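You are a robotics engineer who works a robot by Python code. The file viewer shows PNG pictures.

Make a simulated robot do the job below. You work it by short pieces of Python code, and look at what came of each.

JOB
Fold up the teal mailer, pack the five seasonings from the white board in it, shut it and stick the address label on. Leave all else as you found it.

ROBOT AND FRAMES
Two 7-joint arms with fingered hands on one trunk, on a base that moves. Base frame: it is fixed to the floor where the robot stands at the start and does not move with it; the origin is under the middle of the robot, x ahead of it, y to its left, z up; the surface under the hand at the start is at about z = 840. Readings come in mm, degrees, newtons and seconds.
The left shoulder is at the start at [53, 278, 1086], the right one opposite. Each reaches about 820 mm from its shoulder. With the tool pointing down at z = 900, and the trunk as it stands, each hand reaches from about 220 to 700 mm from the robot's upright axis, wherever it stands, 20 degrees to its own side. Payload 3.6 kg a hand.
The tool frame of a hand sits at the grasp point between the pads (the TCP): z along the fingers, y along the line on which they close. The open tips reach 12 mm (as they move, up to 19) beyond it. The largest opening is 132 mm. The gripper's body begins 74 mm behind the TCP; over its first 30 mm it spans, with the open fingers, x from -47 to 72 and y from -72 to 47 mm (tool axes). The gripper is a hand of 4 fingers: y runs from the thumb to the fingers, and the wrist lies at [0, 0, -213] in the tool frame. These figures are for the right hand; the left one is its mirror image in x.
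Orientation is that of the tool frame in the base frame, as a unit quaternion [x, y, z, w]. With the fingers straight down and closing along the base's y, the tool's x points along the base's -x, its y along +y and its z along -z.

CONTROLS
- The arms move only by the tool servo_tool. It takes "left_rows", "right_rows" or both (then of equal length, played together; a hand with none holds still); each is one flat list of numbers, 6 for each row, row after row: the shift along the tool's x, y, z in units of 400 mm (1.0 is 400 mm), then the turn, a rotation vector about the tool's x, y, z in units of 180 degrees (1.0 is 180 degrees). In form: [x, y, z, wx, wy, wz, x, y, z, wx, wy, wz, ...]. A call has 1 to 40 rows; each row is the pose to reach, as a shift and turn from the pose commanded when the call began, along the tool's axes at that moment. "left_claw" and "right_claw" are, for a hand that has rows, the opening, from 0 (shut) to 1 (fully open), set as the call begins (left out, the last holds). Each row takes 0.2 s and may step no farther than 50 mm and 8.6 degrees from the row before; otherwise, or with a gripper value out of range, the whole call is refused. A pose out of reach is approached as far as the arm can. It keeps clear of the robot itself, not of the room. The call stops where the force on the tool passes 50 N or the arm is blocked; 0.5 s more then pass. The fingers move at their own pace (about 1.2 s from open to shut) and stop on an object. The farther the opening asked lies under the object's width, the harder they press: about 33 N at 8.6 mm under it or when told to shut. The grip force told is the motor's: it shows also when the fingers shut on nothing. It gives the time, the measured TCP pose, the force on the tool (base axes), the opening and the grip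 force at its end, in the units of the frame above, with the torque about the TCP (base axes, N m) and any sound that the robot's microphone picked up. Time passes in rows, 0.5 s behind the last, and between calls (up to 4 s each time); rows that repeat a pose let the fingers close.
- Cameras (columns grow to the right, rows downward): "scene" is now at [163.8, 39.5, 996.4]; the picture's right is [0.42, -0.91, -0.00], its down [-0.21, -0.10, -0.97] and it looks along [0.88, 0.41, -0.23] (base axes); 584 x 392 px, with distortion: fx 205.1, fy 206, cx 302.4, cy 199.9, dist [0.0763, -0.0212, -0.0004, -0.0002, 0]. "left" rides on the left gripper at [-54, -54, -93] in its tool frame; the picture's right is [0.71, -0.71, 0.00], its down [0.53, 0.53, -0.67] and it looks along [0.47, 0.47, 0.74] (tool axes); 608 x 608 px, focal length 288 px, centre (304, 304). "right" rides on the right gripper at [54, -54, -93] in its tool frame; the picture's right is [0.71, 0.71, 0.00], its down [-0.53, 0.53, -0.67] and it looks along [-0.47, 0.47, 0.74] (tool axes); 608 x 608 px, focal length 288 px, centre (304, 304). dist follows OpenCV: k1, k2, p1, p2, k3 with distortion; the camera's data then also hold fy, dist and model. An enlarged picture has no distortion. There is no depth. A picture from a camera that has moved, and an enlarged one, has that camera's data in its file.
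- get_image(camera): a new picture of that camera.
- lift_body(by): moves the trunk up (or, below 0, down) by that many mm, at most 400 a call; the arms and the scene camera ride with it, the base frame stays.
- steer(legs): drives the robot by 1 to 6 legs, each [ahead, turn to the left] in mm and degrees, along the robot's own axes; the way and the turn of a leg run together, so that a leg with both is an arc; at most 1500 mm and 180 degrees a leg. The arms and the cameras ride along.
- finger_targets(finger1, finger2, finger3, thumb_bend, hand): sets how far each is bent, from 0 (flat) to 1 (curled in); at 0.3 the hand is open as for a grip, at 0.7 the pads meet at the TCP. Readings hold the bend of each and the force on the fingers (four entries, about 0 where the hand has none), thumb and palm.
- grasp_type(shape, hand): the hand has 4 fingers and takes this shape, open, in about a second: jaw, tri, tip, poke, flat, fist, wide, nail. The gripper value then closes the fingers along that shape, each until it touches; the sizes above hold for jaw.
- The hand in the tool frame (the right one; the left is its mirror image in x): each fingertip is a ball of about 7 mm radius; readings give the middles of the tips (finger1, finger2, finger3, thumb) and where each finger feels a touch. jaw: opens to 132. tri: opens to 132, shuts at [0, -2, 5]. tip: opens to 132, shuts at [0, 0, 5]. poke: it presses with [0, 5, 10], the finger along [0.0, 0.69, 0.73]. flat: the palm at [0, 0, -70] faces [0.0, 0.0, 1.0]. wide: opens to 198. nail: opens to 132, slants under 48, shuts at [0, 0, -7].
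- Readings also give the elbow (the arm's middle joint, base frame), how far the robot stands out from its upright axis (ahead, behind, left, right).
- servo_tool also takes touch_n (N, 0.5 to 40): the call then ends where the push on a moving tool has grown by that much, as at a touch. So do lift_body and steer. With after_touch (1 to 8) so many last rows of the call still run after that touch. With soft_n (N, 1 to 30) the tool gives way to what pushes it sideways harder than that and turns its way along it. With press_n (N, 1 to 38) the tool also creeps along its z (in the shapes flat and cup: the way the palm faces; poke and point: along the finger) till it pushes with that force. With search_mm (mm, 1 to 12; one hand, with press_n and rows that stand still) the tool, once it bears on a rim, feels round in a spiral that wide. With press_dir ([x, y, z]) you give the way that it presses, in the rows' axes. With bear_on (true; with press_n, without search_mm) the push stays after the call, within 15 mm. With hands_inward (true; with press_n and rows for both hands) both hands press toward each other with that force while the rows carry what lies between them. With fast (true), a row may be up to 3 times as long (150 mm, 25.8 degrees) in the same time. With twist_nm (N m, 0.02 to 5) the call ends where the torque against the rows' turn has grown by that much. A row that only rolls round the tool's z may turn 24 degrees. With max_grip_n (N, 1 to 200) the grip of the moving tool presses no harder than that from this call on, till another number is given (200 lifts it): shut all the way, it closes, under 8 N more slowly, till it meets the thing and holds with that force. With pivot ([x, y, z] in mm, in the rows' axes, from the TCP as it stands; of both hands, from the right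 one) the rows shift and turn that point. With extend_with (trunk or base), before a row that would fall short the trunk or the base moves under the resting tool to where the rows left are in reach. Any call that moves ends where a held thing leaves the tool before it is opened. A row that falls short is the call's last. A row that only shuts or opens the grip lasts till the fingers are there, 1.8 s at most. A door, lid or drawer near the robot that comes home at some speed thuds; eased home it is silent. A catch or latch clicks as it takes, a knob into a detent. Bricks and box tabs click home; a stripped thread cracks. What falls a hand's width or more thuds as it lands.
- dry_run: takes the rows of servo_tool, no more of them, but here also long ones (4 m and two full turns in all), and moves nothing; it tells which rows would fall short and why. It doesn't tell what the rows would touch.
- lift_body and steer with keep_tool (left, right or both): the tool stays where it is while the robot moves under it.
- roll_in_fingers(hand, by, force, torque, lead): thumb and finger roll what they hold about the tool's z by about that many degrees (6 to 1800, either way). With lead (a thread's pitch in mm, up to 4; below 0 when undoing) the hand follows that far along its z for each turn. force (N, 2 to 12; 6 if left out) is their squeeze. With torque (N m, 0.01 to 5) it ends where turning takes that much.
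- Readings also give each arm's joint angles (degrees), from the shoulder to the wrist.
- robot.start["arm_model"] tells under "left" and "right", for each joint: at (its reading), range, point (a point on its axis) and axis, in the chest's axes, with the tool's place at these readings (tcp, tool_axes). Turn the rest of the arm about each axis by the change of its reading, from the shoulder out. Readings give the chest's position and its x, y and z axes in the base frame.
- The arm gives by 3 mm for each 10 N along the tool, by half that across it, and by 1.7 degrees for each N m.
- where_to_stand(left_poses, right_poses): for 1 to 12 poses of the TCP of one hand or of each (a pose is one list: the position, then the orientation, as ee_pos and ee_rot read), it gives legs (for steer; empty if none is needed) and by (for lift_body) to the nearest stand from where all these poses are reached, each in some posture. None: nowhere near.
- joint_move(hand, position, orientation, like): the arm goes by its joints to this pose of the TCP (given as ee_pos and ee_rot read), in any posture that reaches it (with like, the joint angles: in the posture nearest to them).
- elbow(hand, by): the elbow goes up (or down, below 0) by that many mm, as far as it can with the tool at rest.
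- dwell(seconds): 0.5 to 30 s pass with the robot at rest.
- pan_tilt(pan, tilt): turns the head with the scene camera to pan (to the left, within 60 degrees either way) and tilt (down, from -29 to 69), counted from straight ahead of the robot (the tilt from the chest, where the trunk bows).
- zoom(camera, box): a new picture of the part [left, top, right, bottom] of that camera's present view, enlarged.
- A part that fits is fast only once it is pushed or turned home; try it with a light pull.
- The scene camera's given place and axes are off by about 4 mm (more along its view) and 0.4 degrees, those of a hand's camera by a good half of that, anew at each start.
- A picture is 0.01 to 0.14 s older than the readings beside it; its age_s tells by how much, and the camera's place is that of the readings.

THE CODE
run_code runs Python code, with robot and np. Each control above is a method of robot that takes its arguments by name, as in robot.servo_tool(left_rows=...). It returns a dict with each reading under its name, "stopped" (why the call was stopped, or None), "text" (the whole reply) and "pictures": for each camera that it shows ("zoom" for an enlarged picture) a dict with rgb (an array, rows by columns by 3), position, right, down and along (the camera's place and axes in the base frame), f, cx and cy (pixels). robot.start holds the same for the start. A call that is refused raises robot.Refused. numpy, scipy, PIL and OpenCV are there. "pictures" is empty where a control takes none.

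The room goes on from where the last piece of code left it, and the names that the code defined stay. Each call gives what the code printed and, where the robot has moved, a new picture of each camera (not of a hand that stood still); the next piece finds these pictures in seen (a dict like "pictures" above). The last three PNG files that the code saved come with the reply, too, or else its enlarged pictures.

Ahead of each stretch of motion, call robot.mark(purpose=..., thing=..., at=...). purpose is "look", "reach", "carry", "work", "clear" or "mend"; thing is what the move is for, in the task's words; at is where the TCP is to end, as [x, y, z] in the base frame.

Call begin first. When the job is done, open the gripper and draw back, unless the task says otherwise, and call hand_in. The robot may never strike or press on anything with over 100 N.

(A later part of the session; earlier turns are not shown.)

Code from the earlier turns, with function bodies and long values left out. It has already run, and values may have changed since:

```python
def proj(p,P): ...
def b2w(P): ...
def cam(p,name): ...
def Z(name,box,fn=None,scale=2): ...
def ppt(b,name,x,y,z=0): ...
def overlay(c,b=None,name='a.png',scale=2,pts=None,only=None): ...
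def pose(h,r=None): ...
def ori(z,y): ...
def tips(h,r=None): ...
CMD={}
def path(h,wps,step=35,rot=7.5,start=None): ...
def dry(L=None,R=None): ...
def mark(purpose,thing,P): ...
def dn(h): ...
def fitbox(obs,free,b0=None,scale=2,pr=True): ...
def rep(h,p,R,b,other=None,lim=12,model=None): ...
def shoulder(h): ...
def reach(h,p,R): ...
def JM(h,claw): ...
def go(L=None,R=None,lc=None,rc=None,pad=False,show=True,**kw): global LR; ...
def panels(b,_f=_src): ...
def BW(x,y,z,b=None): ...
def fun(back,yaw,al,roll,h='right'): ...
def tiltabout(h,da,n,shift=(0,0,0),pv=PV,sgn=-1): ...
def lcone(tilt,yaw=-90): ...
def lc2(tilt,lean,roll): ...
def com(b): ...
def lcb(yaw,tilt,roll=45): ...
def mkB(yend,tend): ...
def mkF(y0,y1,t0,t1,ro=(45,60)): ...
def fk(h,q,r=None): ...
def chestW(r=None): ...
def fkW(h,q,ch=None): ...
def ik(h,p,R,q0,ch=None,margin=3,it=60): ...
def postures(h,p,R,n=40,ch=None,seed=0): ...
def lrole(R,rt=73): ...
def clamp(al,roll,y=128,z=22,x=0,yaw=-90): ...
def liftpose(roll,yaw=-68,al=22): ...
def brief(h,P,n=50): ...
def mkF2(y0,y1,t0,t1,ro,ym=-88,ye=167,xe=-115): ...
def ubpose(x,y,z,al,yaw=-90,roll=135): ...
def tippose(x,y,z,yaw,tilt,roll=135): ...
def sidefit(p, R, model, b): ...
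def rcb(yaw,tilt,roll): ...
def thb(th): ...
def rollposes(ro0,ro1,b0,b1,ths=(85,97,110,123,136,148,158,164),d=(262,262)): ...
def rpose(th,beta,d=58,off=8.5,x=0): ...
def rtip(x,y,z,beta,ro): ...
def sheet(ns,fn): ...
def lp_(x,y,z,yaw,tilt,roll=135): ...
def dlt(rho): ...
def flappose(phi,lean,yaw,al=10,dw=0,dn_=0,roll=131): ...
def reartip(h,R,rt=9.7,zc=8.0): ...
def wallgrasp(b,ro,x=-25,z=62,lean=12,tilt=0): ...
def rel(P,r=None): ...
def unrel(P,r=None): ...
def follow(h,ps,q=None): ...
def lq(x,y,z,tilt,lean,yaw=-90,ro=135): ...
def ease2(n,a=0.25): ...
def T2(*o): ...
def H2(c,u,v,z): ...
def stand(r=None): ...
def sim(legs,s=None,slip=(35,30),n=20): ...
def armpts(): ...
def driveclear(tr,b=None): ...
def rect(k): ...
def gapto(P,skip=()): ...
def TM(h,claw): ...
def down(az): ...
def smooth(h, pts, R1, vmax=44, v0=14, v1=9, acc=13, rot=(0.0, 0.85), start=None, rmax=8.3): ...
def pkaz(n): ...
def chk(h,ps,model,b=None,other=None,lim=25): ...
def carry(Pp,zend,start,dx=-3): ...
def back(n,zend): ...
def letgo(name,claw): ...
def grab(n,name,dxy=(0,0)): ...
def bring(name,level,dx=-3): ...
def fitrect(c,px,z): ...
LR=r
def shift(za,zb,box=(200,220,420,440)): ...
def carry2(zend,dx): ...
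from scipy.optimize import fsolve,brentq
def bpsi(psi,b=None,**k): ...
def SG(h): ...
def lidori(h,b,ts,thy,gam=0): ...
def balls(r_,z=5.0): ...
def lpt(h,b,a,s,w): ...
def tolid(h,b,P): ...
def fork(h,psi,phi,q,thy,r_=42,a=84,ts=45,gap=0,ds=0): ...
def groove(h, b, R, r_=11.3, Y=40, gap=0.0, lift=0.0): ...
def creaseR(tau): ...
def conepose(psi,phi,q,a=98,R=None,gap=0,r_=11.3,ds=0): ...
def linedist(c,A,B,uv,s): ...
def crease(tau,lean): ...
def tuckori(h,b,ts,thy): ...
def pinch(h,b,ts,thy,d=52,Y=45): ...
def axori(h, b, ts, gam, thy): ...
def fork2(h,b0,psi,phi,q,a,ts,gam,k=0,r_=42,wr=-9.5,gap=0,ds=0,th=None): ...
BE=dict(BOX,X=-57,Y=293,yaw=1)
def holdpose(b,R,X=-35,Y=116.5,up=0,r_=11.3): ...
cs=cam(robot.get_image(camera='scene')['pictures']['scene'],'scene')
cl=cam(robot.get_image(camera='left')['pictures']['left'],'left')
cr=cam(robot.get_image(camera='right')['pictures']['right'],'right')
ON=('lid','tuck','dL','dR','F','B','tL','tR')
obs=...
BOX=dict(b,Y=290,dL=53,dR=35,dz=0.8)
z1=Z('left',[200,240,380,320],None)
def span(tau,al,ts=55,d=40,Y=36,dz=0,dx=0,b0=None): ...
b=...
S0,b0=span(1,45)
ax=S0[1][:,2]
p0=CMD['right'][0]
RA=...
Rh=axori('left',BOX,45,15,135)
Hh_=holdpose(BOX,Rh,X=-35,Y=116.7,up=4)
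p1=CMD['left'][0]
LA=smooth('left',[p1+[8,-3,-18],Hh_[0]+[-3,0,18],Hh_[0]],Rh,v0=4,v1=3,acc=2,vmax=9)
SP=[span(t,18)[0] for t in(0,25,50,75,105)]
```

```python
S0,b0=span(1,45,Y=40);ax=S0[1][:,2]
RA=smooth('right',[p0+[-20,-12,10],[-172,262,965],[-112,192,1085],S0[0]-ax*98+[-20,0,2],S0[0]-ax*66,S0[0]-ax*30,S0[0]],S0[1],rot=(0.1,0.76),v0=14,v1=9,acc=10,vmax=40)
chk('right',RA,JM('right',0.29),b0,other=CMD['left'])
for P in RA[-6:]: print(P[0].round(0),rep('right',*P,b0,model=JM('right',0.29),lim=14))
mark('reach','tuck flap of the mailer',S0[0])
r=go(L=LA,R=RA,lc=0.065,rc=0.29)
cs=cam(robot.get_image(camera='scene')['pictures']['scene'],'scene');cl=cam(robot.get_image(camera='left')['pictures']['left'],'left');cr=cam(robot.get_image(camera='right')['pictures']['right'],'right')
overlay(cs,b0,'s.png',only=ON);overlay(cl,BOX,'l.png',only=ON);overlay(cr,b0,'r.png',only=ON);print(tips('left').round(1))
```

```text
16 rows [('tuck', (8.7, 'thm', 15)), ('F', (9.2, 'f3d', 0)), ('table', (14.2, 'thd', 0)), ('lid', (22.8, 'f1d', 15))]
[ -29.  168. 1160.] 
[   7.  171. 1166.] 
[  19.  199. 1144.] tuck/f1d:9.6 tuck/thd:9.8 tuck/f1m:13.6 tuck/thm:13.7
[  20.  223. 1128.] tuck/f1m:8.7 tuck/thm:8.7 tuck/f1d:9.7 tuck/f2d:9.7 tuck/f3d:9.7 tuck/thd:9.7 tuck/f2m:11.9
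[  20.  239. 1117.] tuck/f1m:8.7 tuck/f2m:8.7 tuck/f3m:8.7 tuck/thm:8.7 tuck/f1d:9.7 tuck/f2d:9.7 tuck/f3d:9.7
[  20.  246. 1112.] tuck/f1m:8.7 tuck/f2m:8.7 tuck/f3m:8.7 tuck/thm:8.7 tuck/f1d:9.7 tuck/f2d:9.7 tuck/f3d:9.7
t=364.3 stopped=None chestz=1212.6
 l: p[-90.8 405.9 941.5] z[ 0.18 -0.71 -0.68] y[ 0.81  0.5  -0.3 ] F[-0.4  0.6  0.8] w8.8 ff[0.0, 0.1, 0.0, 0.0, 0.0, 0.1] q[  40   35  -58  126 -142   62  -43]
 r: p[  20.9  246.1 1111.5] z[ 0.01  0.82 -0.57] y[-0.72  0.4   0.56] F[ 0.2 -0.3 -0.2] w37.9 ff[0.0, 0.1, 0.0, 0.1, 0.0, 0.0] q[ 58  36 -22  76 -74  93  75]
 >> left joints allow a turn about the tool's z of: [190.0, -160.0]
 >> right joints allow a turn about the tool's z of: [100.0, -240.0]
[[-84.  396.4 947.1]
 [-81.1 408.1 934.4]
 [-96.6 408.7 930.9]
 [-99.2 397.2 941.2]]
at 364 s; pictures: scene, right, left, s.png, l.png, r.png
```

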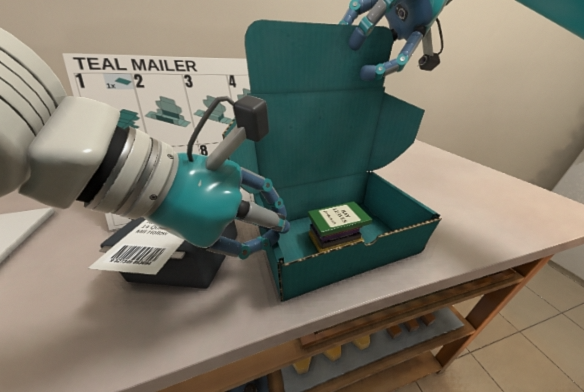

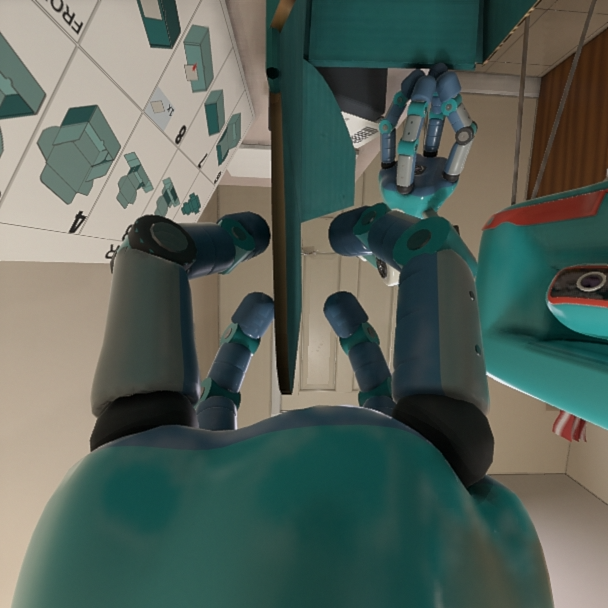

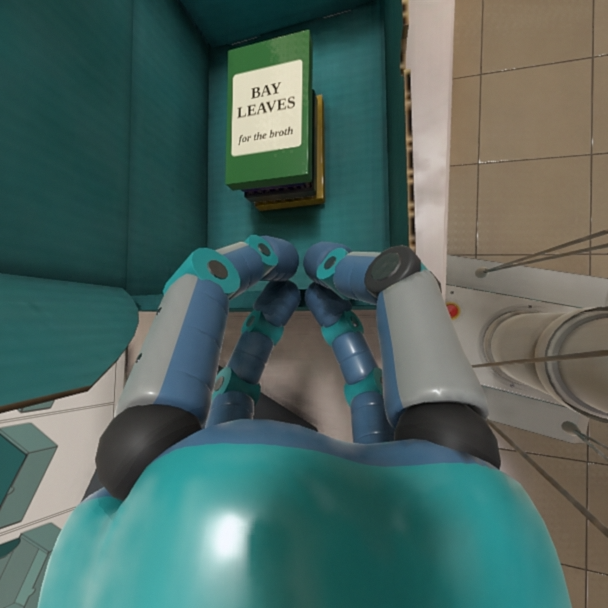

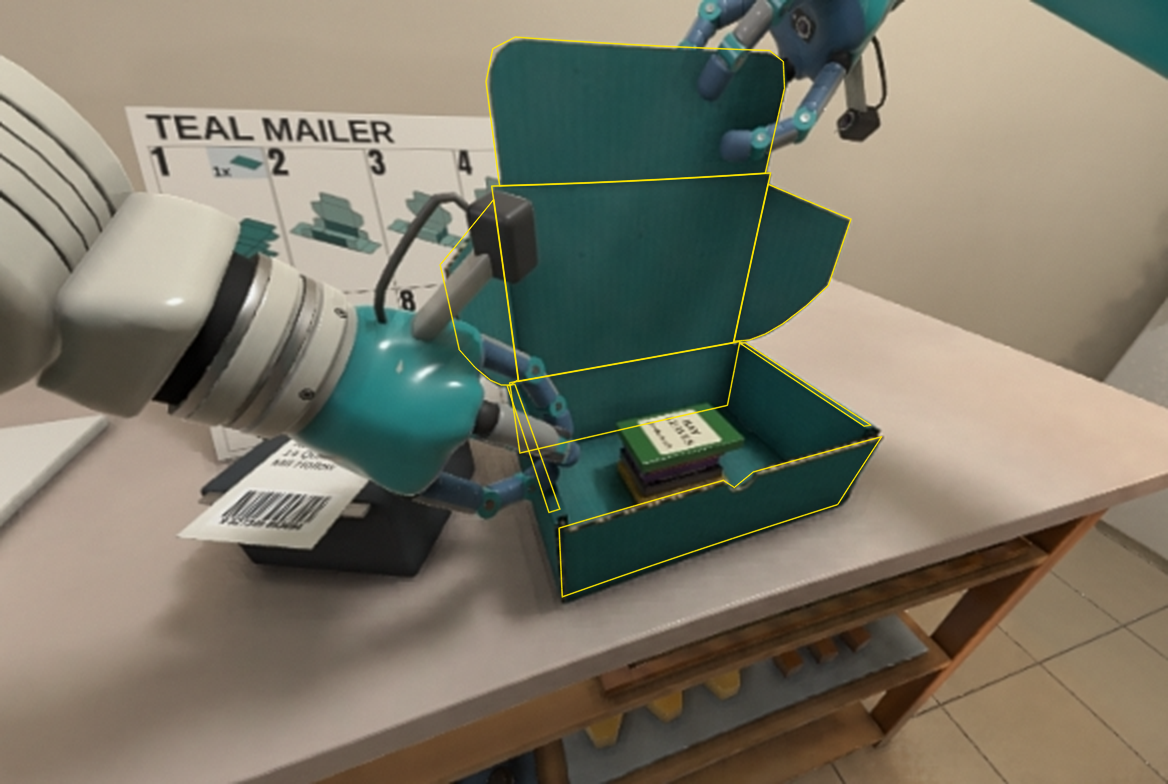

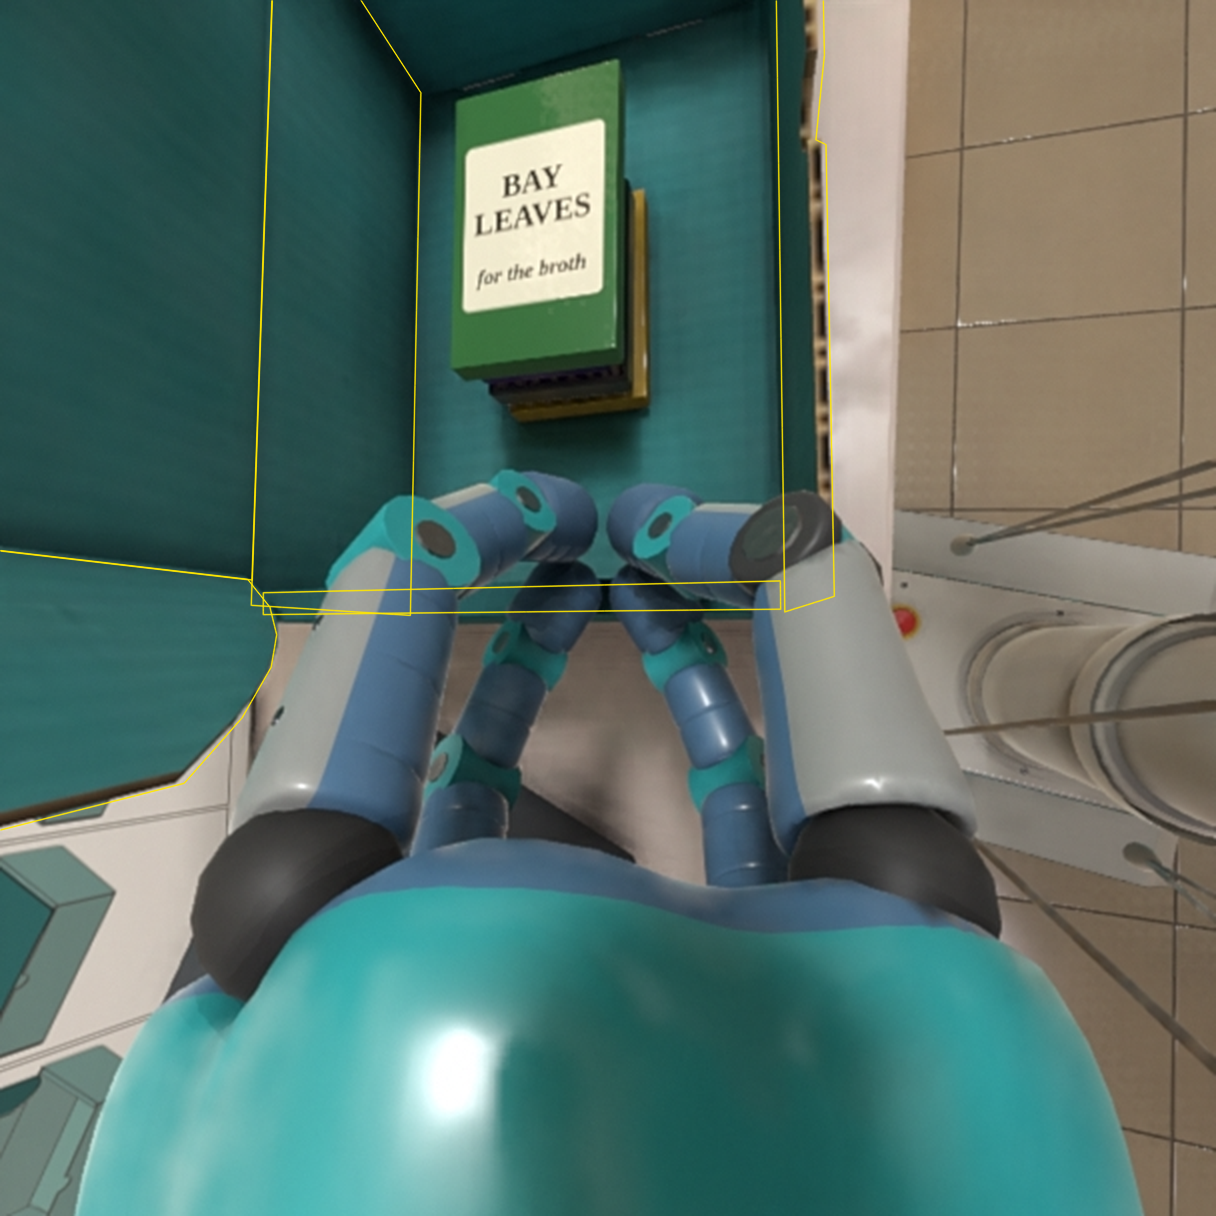

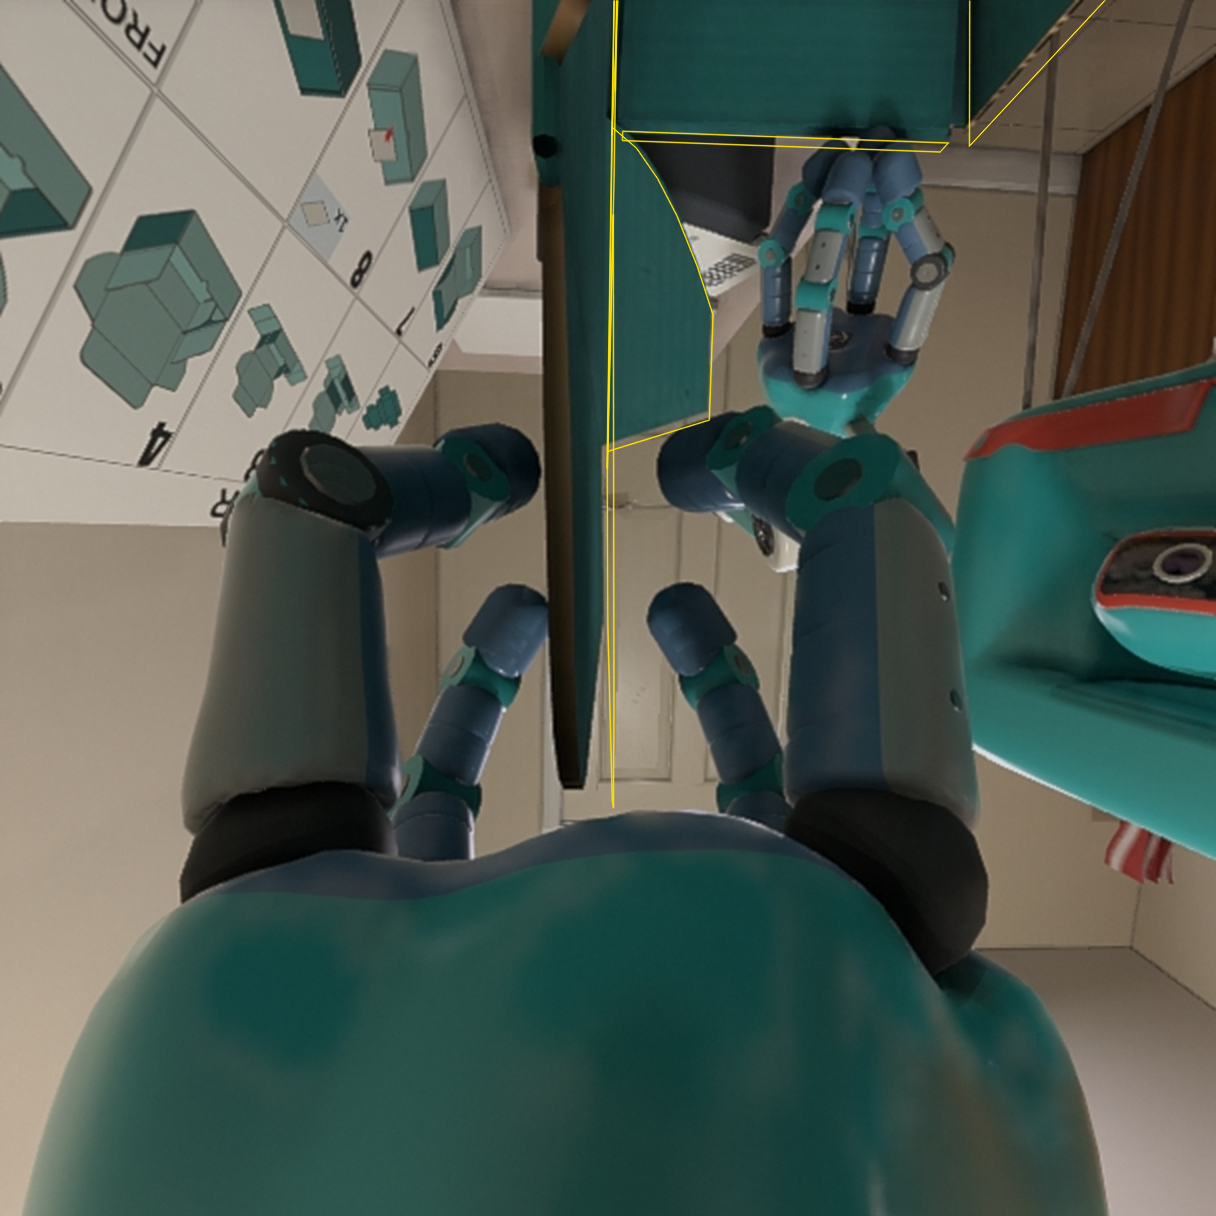

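```python
mark('work','mailer, steadied by its left wall',CMD['left'][0]+[0,0,-4])
p,R=CMD['left']
r=go(L=[(p+[0,-1,-2],R)]*1+[(p+[0,-1.2,-4],R)]*5,press_n=16,press_dir=dn('left'),bear_on=True)
print(tips('left').round(1))
cr=cam(robot.get_image(camera='right')['pictures']['right'],'right')
pts=list(tips('left'))+list(tips('right'))+[ppt(b0,'tuck',*q) for q in[(371.3,-85),(366,-98),(352,-104),(300.7,-104),(300.7,-109),(371.3,85),(300.7,109)]]+[ppt(b0,'dR',293,-109)]
overlay(cr,None,'r.png',pts=pts);print((proj(cr,np.array(pts[8:]))*2).round(0),cr['position'])
```

```text
t=366.0 stopped=None chestz=1212.5
 l: p[-90.7 403.5 934.1] z[ 0.19 -0.71 -0.67] y[ 0.82  0.5  -0.29] F[-1.3  2.  15.8] w8.8 ff[0.1, 6.5, 11.4, 0.0, 0.0, 0.1] q[  39   35  -58  125 -144   61  -44]
 r: p[  20.1  246.  1110.7] z[ 0.01  0.82 -0.57] y[-0.72  0.4   0.56] F[-0.3  0.2 -0.7] w37.9 ff[0.0, 0.0, 0.1, 0.0, 0.1, 0.0] q[ 58  36 -22  76 -74  93  75]
 >> left_mean force: [-0.82, 2.17, 15.5]
 >> left_still pressing with: 16
 >> left_touch: [-, [4.2, 9.1, 9.5], [9.9, 4.0, 7.0], -]
 >> right_mean force: [-0.07, -0.06, 0.01]
 >> left joints allow a turn about the tool's z of: [180.0, -160.0]
[[-84.  394.1 939.9]
 [-82.5 405.8 928.2]
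 [-93.2 403.9 927.2]
 [-99.1 394.8 933.8]]
[[611. 806.]
 [611. 814.]
 [612. 717.]
 [611. 205.]
 [611. 172.]
 [607. 626.]
 [606. 468.]
 [613.  76.]] [  20.99784156  126.01266067 1100.8       ]
at 366 s; pictures: scene, left, r.png
```

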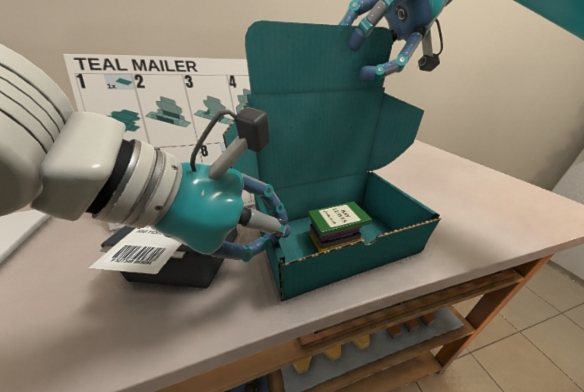

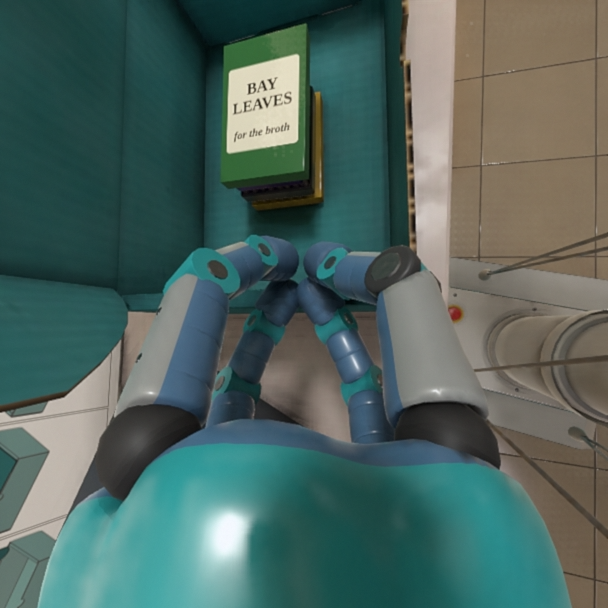

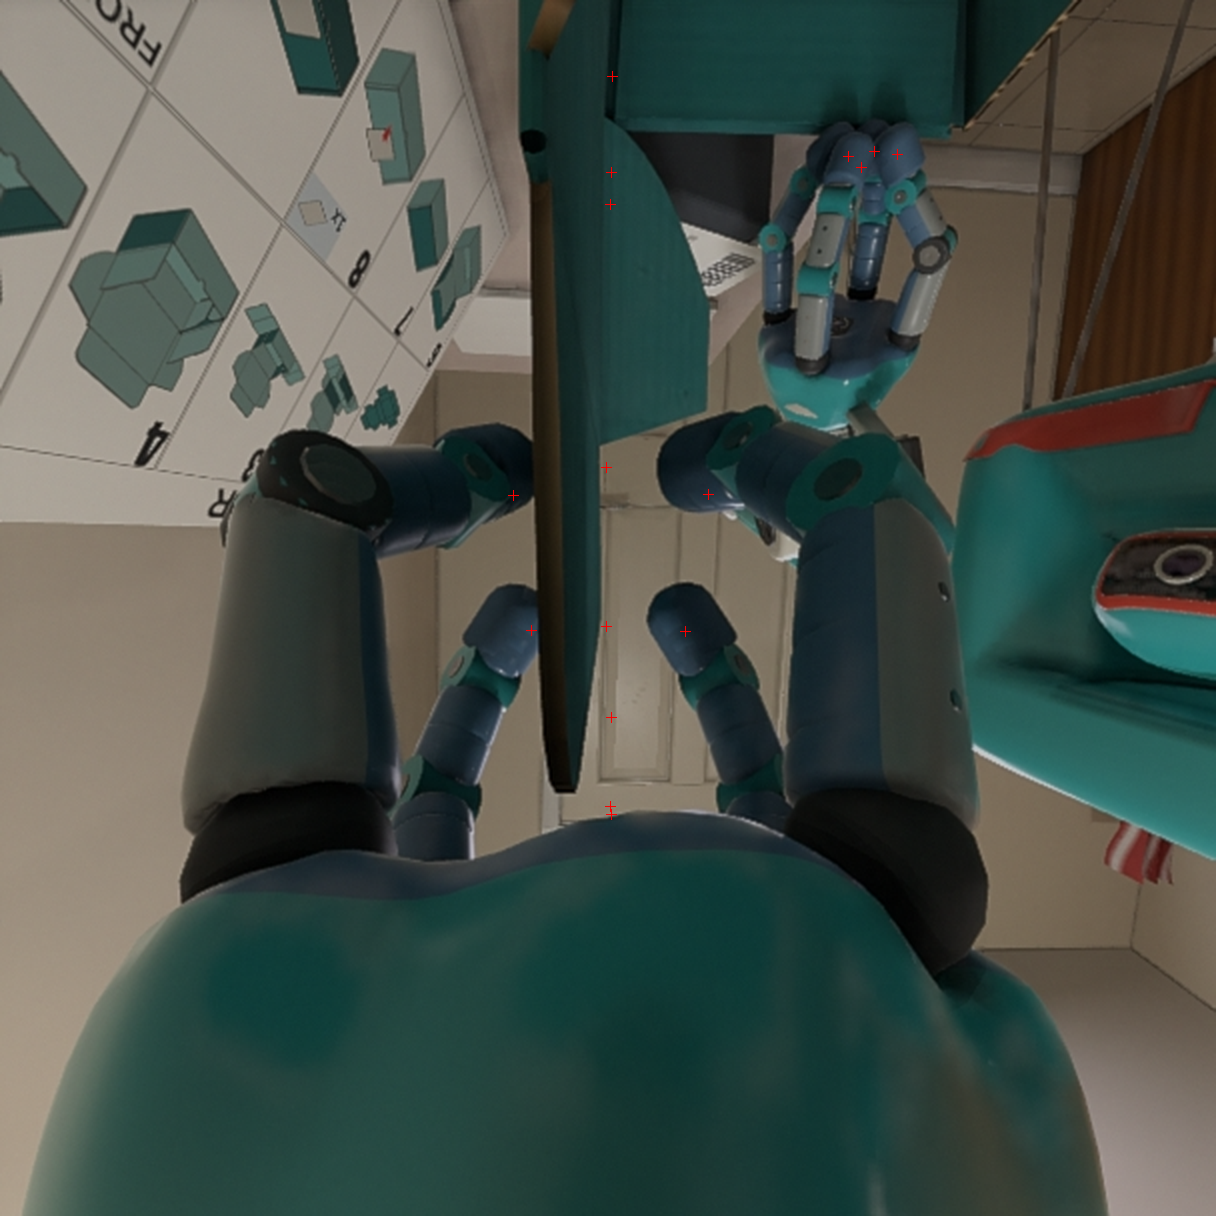

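```python
seqs=[(1,37.5,2.5,0),(1,30,4,0),(1,22.5,4.5,0),(3,18,4.3,-0.5),(10,18,3.8,-1.8),(18,18,3.3,-3),(26,18,3,-4)]
ps=[span(t,a,Y=40,dx=x,dz=z)[0] for t,a,x,z in seqs]
mark('work','tuck flap of the mailer',span(105,18,Y=40)[0][0])
r=go(R=ps)
print(r['right_fingertips'],r['right_wrist_torque'])
cs=cam(robot.get_image(camera='scene')['pictures']['scene'],'scene');cr=cam(robot.get_image(camera='right')['pictures']['right'],'right')
b1=dict(b0,tuck=24);overlay(cs,b1,'s.png',only=ON);overlay(cr,b1,'r.png',only=ON);
```

```text
t=367.9 stopped=None chestz=1209.8
 l: p[-89.1 403.9 936.9] z[ 0.19 -0.71 -0.67] y[ 0.82  0.5  -0.29] F[ 2.2  0.9 17.7] w8.8 ff[0.0, 2.3, 16.1, 0.1, 0.0, 0.0] q[  40   35  -58  125 -143   61  -44]
 r: p[   4.2  245.  1103.9] z[ 0.27  0.82 -0.51] y[-0.96  0.19 -0.21] F[-1.9 -1.1  2.4] w37.9 ff[7.7, 0.0, 6.9, 0.1, 0.1, 0.0] q[ 45  38 -14  96 -83  81  36]
 >> left_still pressing with: 16
 >> left_touch: [-, [3.8, 13.4, 13.2], [13.7, 4.6, 8.1], -]
 >> right_touch: [[23.0, -4.6, 8.6], -, [-28.0, 3.6, 4.6], -]
 >> right joints allow a turn about the tool's z of: [140.0, -200.0]
[[23.7, -0.1, 5.5], [-0.2, 26.1, 5.3], [-28.9, 0.1, 6.1], [-0.5, -26.0, 5.6]] [-0.05, 0.35, -0.18]
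at 368 s; pictures: scene, right, s.png, r.png
```

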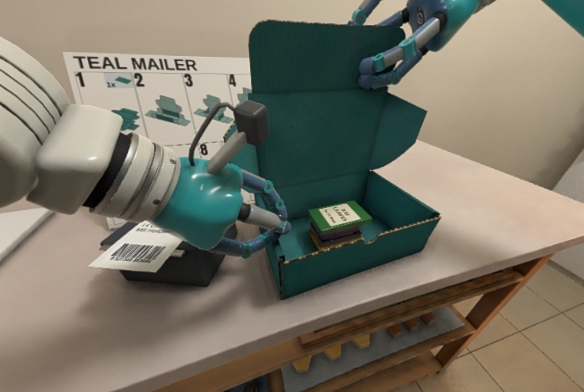

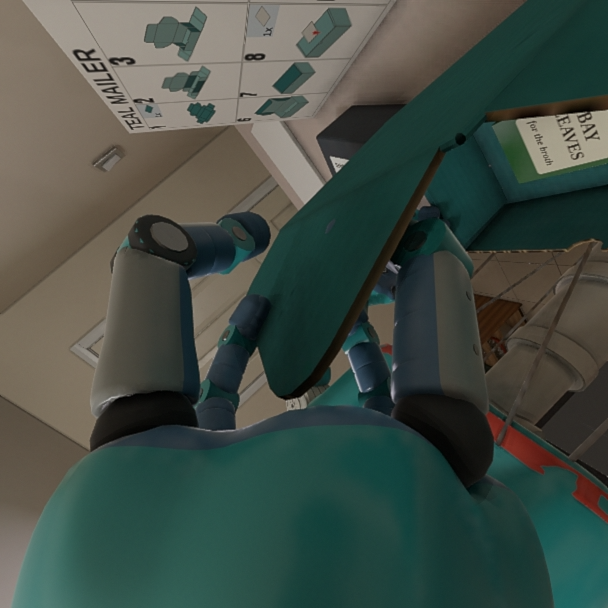

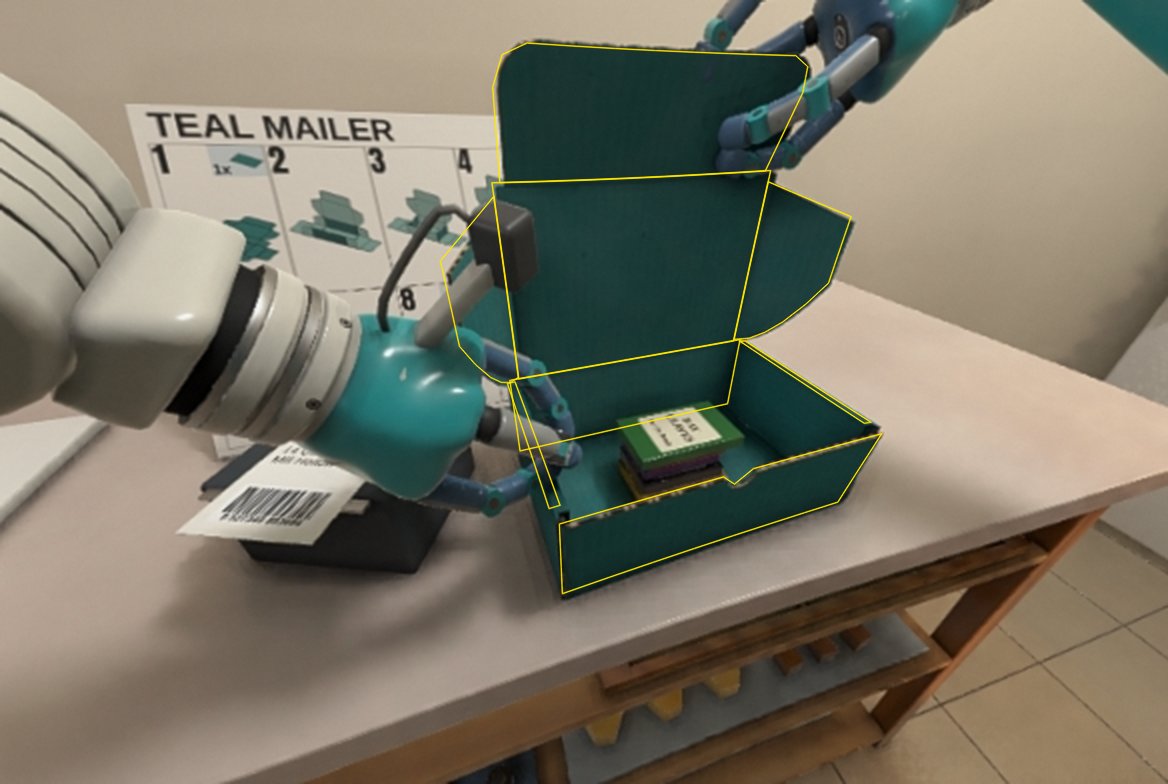

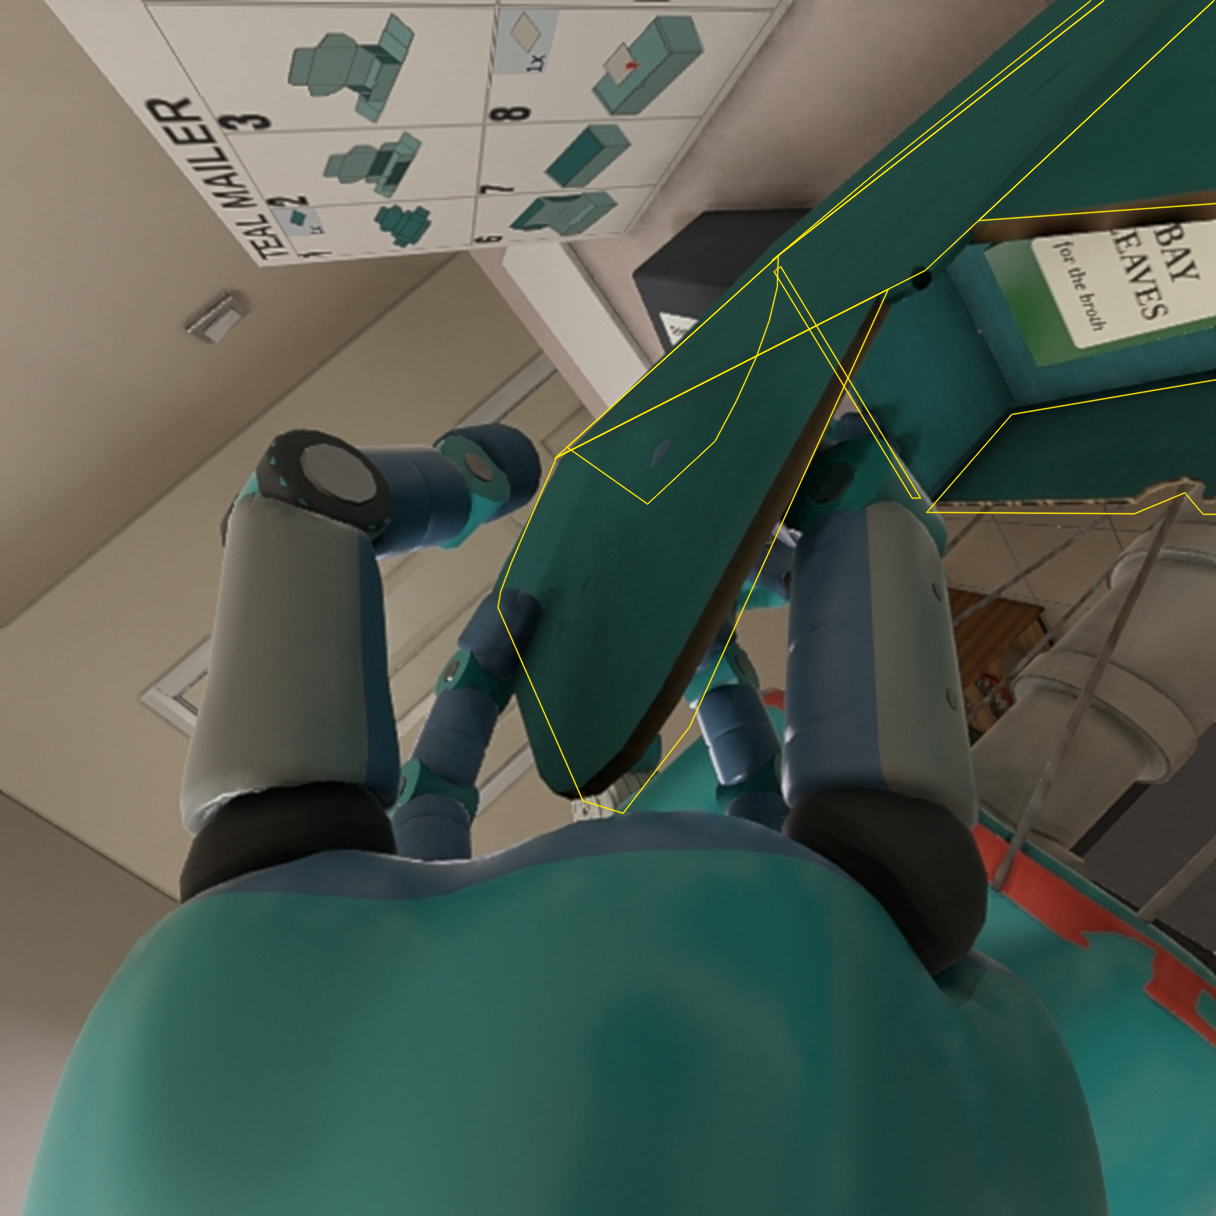

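```python
T_=np.linspace(26,108,11)[1:]
ps=[span(t,18,Y=40,dx=np.interp(t,[26,108],[3,2.5]),dz=np.interp(t,[26,50,108],[-4,-4,-2]))[0] for t in T_]
ps+=[ps[-1]]
r=go(R=ps[:-1])
print(r['right_fingertips'],r['right_wrist_torque'])
cs=cam(robot.get_image(camera='scene')['pictures']['scene'],'scene');cr=cam(robot.get_image(camera='right')['pictures']['right'],'right')
b1=dict(b0,tuck=103);overlay(cs,b1,'s.png',only=ON);overlay(cr,b1,'r.png',only=ON);
```

```text
t=370.4 stopped=None chestz=1212.7
 l: p[-89.1 403.2 939.1] z[ 0.19 -0.71 -0.67] y[ 0.82  0.5  -0.29] F[ 4.4  0.1 17.6] w9.3 ff[0.0, 0.0, 17.5, 0.0, 0.0, 0.1] q[  40   35  -58  125 -143   61  -44]
 r: p[ -18.   246.5 1054.1] z[0.55 0.82 0.19] y[ 0.07  0.18 -0.98] F[-0.5  0.8  4.1] w37.5 ff[1.2, 0.0, 3.6, 0.0, 0.0, 0.0] q[ 14  16   0 101 -73  59 -67]
 >> left_still pressing with: 16
 >> left_touch: [-, -, [16.1, 4.3, 8.9], -]
 >> right_touch: [[43.8, -0.5, -2.5], -, [-21.4, 4.0, 4.0], -]
 >> right joints allow a turn about the tool's z of: [330.0, -100.0]
[[23.7, -0.1, 5.5], [-0.2, 26.1, 5.3], [-23.6, -0.3, 4.4], [-0.5, -26.0, 5.6]] [0.02, 0.03, -0.05]
at 370 s; pictures: scene, right, s.png, r.png
```

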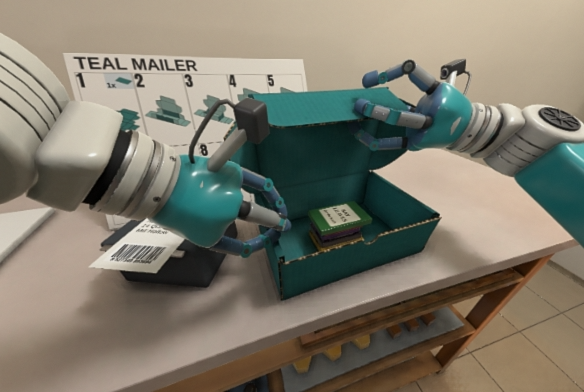

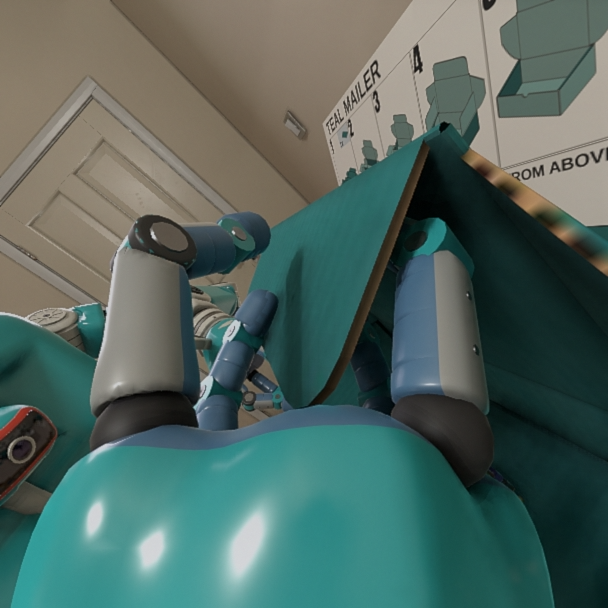

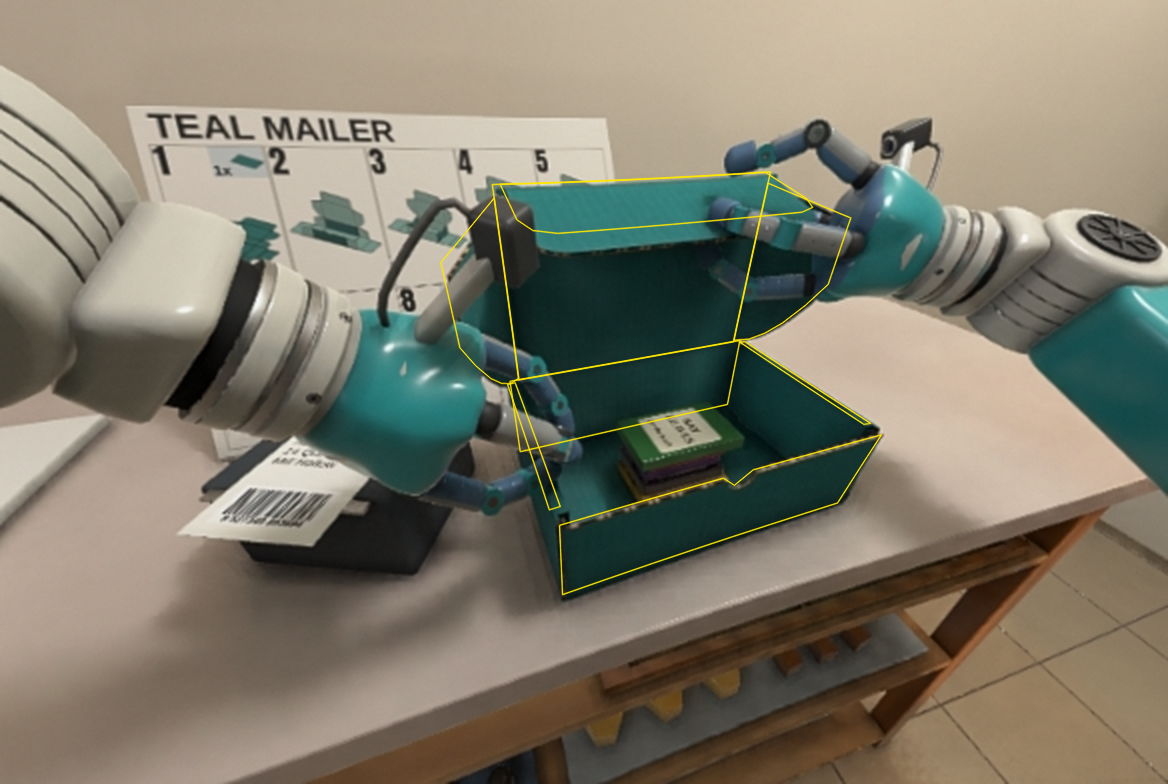

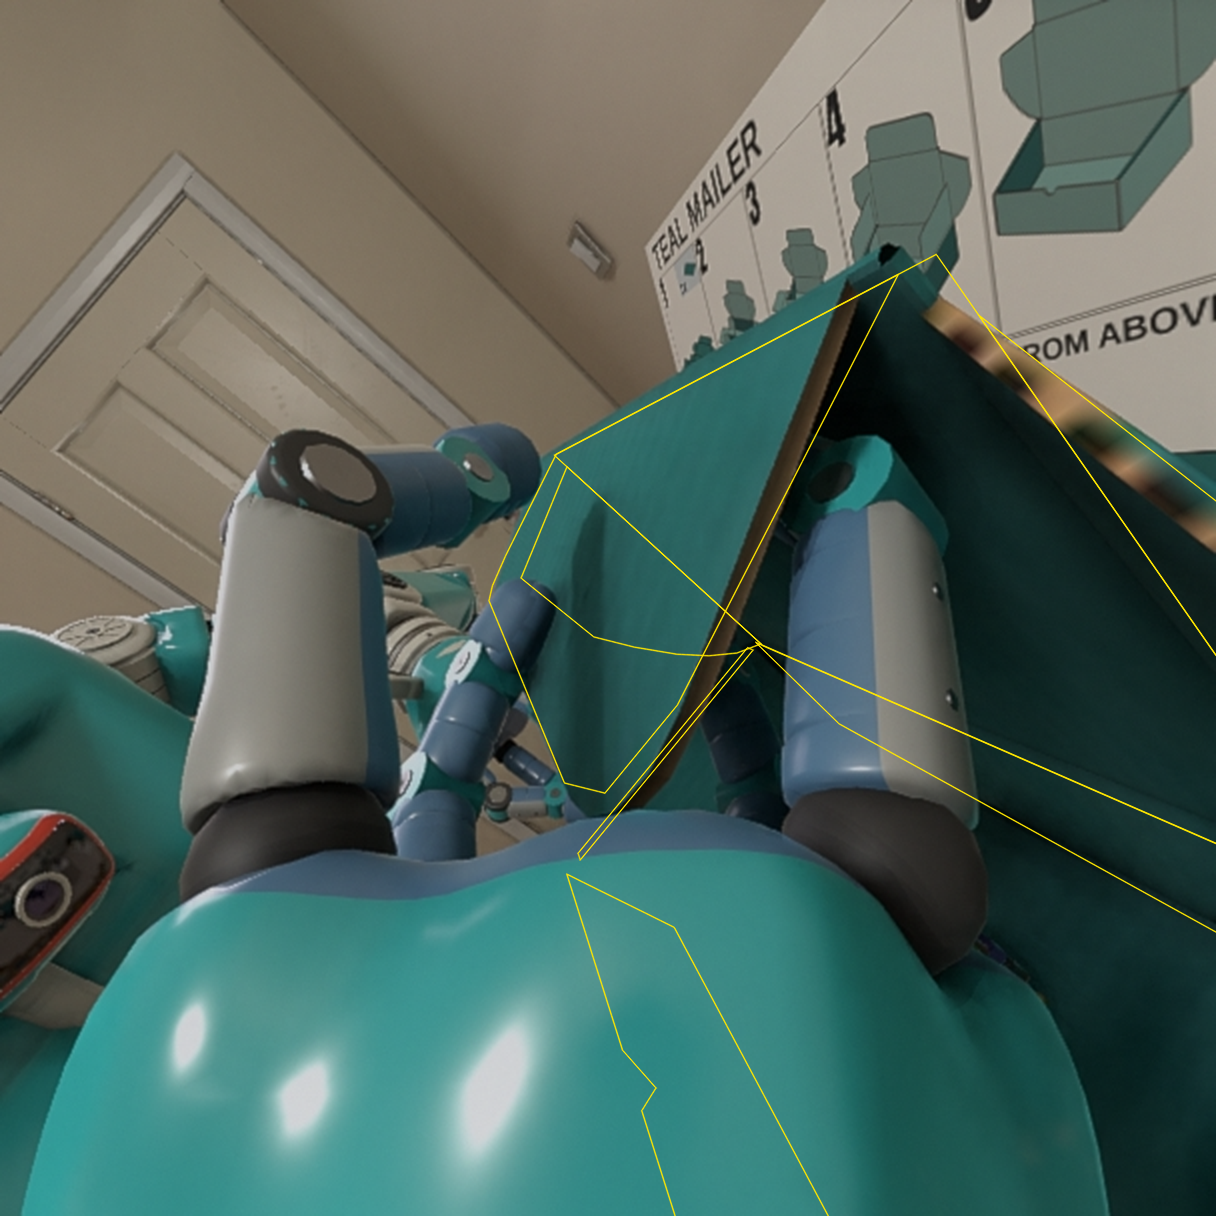

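```python
BOX.update(X=-52.5,Y=290.3,yaw=0,B=88.8,lid=1.2,tuck=54,dL=53,dR=35,dz=2.0,F=84.5)
ZW=920.5   # wall tops
def Tpose(psi,phi=100,r_=45,wb=29,sb=7.5,st=-14,up=0,wt=-8.5,k=-2,b0=None):
    b=bpsi(psi,b0 or BOX,dR=phi,dL=phi);h='right'
    Pb=BW(77.5-wb,-(109+sb),0,b);Pb[2]=ZW+7;lb=tolid(h,b,Pb)
    dw=wt-lb[2];ds=st-lb[1];da=np.sqrt(4*r_*r_-dw*dw-ds*ds);Pt=lpt(h,b,lb[0]+da,st,wt)
    c=(Pb+Pt)/2;e=(Pt-c)/r_;M=panels(b)['lid'][0][:3,:3];W_=M[:,2];S=-M[:,1]
    u=W_-e*(W_@e)-S*0;u-=0;v=np.cross(e,u);u/=np.linalg.norm(u);v/=np.linalg.norm(v)
    def g(t):
        l=tolid(h,b,c+r_*(u*np.cos(t)+v*np.sin(t)));f=np.radians(phi);return l[1]*np.sin(f)-l[2]*np.cos(f)-8.5
    t=brentq(g,-0.7,0.7);f=u*np.cos(t)+v*np.sin(t);z=np.cross(e,f);z=z if z@S<0 else -z
    y={0:e,-1:f,-2:-e,1:-f}[k];R=ori(z,y)
    return (c-5*z+[0,0,up],R),b
def Tpush(phi,q,gap=0,up=5,**kw):
    (p,R),b=Tpose(90,up=up,wt=-11.5,**kw);B=p+balls(kw.get('r_',45))@R.T;l=tolid('right',b,B);f=l[np.argmax(l[:,2])]
    c_,s_=np.cos(np.radians(phi)),np.sin(np.radians(phi));q=q or (f[1]*np.cos(np.radians(100))+f[2]*np.sin(np.radians(100)))
    return (p+lpt('right',b,f[0],q*c_+(8.5+gap)*s_,q*s_-(8.5+gap)*c_)-lpt('right',b,*f),R),dict(b,dR=phi)
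MT=JM('right',0.576)
for psi in(90,75,60,48,38):
    P,b=Tpose(psi);print(psi,P[0].round(0),P[1][:,2].round(2),round(reach('right',*P)),tolid('right',b,P[0]+balls(45)@P[1].T).round(0).tolist());print('    ',rep('right',*P,b,model=MT,lim=10))
for phi,q,g in[(35,56,14),(35,56,0),(55,55,0),(75,53,0),(90,51,0),(100,None,0)]:
    P,b=Tpush(phi,q,g);print(phi,P[0].round(0),rep('right',*P,b,model=MT,lim=12))
```

```text
90 [ 16. 180. 968.] [-0.16  0.97 -0.19] 616 [[26.0, -6.0, -30.0], [7.0, 8.0, 29.0], [66.0, -0.0, 51.0], [85.0, -14.0, -8.0]]
     tR/f2d:-2.8 iR/f2d:-1.3 sR/f2d:-0.9 dR/f3d:-0.3 lid/thd:-0.3 lid/thm:2.2 dR/thd:3.0
75 [  3. 180. 972.] [-0.11  0.97 -0.23] 590 [[35.0, -6.0, -32.0], [14.0, 7.0, 26.0], [73.0, -0.0, 50.0], [94.0, -14.0, -9.0]]
     tR/f2d:-2.8 iR/f2d:-1.3 sR/f2d:-0.9 dR/f3d:-0.3 lid/thd:-0.3 lid/thm:2.2 dR/thd:2.9
60 [-11. 180. 972.] [-0.04  0.97 -0.25] 564 [[45.0, -7.0, -35.0], [20.0, 8.0, 22.0], [78.0, 0.0, 49.0], [102.0, -14.0, -9.0]]
     tR/f2d:-2.8 iR/f2d:-1.3 sR/f2d:-0.9 dR/f3d:-0.3 lid/thd:-0.3 lid/thm:2.1 dR/f2d:2.4
48 [-22. 180. 968.] [ 0.03  0.97 -0.25] 545 [[52.0, -7.0, -38.0], [24.0, 7.0, 17.0], [80.0, 0.0, 47.0], [108.0, -14.0, -9.0]]
     tR/f2d:-2.8 iR/f2d:-1.3 sR/f2d:-0.9 dR/f3d:-0.3 lid/thd:-0.3 dR/f2d:1.6 lid/thm:2.0
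38 [-31. 180. 963.] [ 0.08  0.97 -0.24] 532 [[57.0, -7.0, -41.0], [27.0, 7.0, 13.0], [81.0, 1.0, 45.0], [112.0, -14.0, -9.0]]
     tR/f2d:-2.8 iR/f2d:-1.3 sR/f2d:-0.9 dR/f3d:-0.3 lid/thd:-0.3 dR/f2d:0.8 lid/thm:1.9
35 [ 52. 121. 972.] 
35 [ 40. 129. 972.] dR/f3d:-0.3 dR/f3m:11.4
55 [ 25. 141. 972.] dR/f3d:-0.3
75 [ 16. 158. 972.] dR/f3d:-0.3 lid/thd:4.7 dR/thd:4.8
90 [ 14. 171. 972.] dR/f3d:-0.3 lid/thd:-0.1 dR/thd:2.3 tR/f2d:3.9 sR/f2d:4.7 dR/thm:7.4 lid/thm:7.4
100 [ 17. 180. 972.] dR/f3d:-0.3 tR/f2d:2.1 lid/thd:2.7 iR/f2d:3.5 dR/f2d:3.7 sR/f2d:4.1 lid/thm:5.4
at 370 s; pictures: none, as the robot has not moved
```

```python
def tuckin(psi,tau,d=44,ts=42,gam=30,Y=-10,r_=45,gap=0,gl=0,b0=None):
    b=bpsi(psi,b0 or BOX,tuck=tau,dL=90,dR=90);P=ppt(b,'tuck',300.7+d,Y,-8.5-gap)
    def f(th):
        R=axori('right',b,ts,gam,th);B=balls(r_)@R.T;p=P-B[2];return p,R,tolid('right',b,p+B[1])
    T=np.arange(-290,-150,2.0);v=np.array([f(t)[2][2]+8.5+gl for t in T]);a_=np.array([f(t)[2][0] for t in T])
    i=[i for i in range(1,len(T)) if v[i-1]*v[i]<0 and a_[i]<160][0];th=brentq(lambda t:f(t)[2][2]+8.5+gl,T[i-1],T[i]);p,R,l=f(th)
    return (p,R),b,th,l
P,b=Tpose(38);print('f tips',(P[0]+balls(45)@P[1].T).round(0))
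for psi,tau,g in[(38,54,15),(35,75,22),(32,100,32),(22,100,36),(14,100,40)]:
    P,b,th,l=tuckin(psi,tau,gam=g);print(psi,tau,P[0].round(0),P[1][:,2].round(2),round(th),l.round(0),round(reach('right',*P)),rep('right',*P,b,model=MT,lim=14))
kw=dict(sb=8.5,st=-8,phi=101.5)
for psi in(90,75,60,38):
    P,b=Tpose(psi,**kw);print(psi,P[0].round(0),P[1][:,2].round(2),round(reach('right',*P)),tolid('right',b,P[0]+balls(45)@P[1].T).round(0).tolist())
dry(R=[Tpose(x,**kw)[0] for x in(90,75,60,38)]+[tuckin(a_,t,gam=g)[0] for a_,t,g in[(38,54,15),(32,100,32),(14,100,40)]]);print(shoulder('right'),np.linalg.norm(b2w(LR['right_elbow'])-shoulder('right')),np.linalg.norm(b2w(LR['right_elbow'])-(pose('right')[0]-213*pose('right')[1][:,2])))
```

```text
f tips [[  5. 188. 989.]
 [ -4. 174. 928.]
 [-67. 181. 935.]
 [-58. 195. 996.]]
38 54 [-100.  291. 1034.] [ 0.19  0.67 -0.72] -205 [132. -83.  -9.] 339 lid/f2d:-0.3 tuck/f3d:-0.3 lid/f2m:6.7 tuck/f2m:8.3 tuck/f2d:8.4 tuck/f3m:12.1
35 75 [-109.  296. 1017.] [ 0.28  0.67 -0.69] -215 [127. -91.  -8.] 317 lid/f2d:-0.3 tuck/f3d:-0.3 lid/f2m:6.0 tuck/f2m:9.7 tuck/f2d:10.7 tuck/f3m:11.4
32 100 [-142.  310.  990.] [ 0.39  0.67 -0.63] -271 [ 156. -133.   -9.] 272 tuck/f3d:-0.3 lid/f2d:3.8 tuck/f2d:4.0 tuck/f3m:9.5
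22 100 [-150.  310.  961.] [ 0.44  0.67 -0.6 ] -272 [ 151. -134.   -9.] 273 tuck/f3d:-0.3 lid/f2d:0.8 tuck/f2d:1.9 F/f3d:8.3 tuck/f3m:8.6 lid/f2m:12.6 tuck/f2m:12.9
14 100 [-152.  310.  938.] [ 0.48  0.67 -0.57] -272 [ 148. -134.   -8.] 282 F/f3d:-7.3 F/f3m:-4.7 lid/f2d:-0.3 tuck/f3d:-0.3 tuck/f2d:1.2 F/f3p:2.1 tuck/f3m:8.0
90 [ 15. 176. 968.] [-0.04  0.98 -0.18] 595 [[28.0, 2.0, -31.0], [7.0, 8.0, 29.0], [65.0, -2.0, 51.0], [87.0, -8.0, -8.0]]
75 [  2. 176. 972.] [ 0.01  0.98 -0.19] 573 [[37.0, 2.0, -32.0], [14.0, 8.0, 26.0], [72.0, -2.0, 50.0], [95.0, -8.0, -9.0]]
60 [-12. 176. 972.] [ 0.07  0.98 -0.17] 554 [[47.0, 2.0, -36.0], [20.0, 8.0, 22.0], [77.0, -1.0, 49.0], [103.0, -8.0, -9.0]]
38 [-32. 176. 963.] [ 0.13  0.98 -0.13] 535 [[59.0, 1.0, -42.0], [27.0, 8.0, 13.0], [81.0, -1.0, 46.0], [113.0, -8.0, -8.0]]
every row is in reach
right fingertips at the last pose, as now bent (base frame): [[301.0, 215.0, 946.0], [335.0, 210.0, 951.0], [333.0, 189.0, 923.0], [300.0, 194.0, 917.0]]
[-472.63661849  207.1997987  1232.32414   ] 329.4421176767409 289.04592120993203
at 370 s; pictures: scene
```

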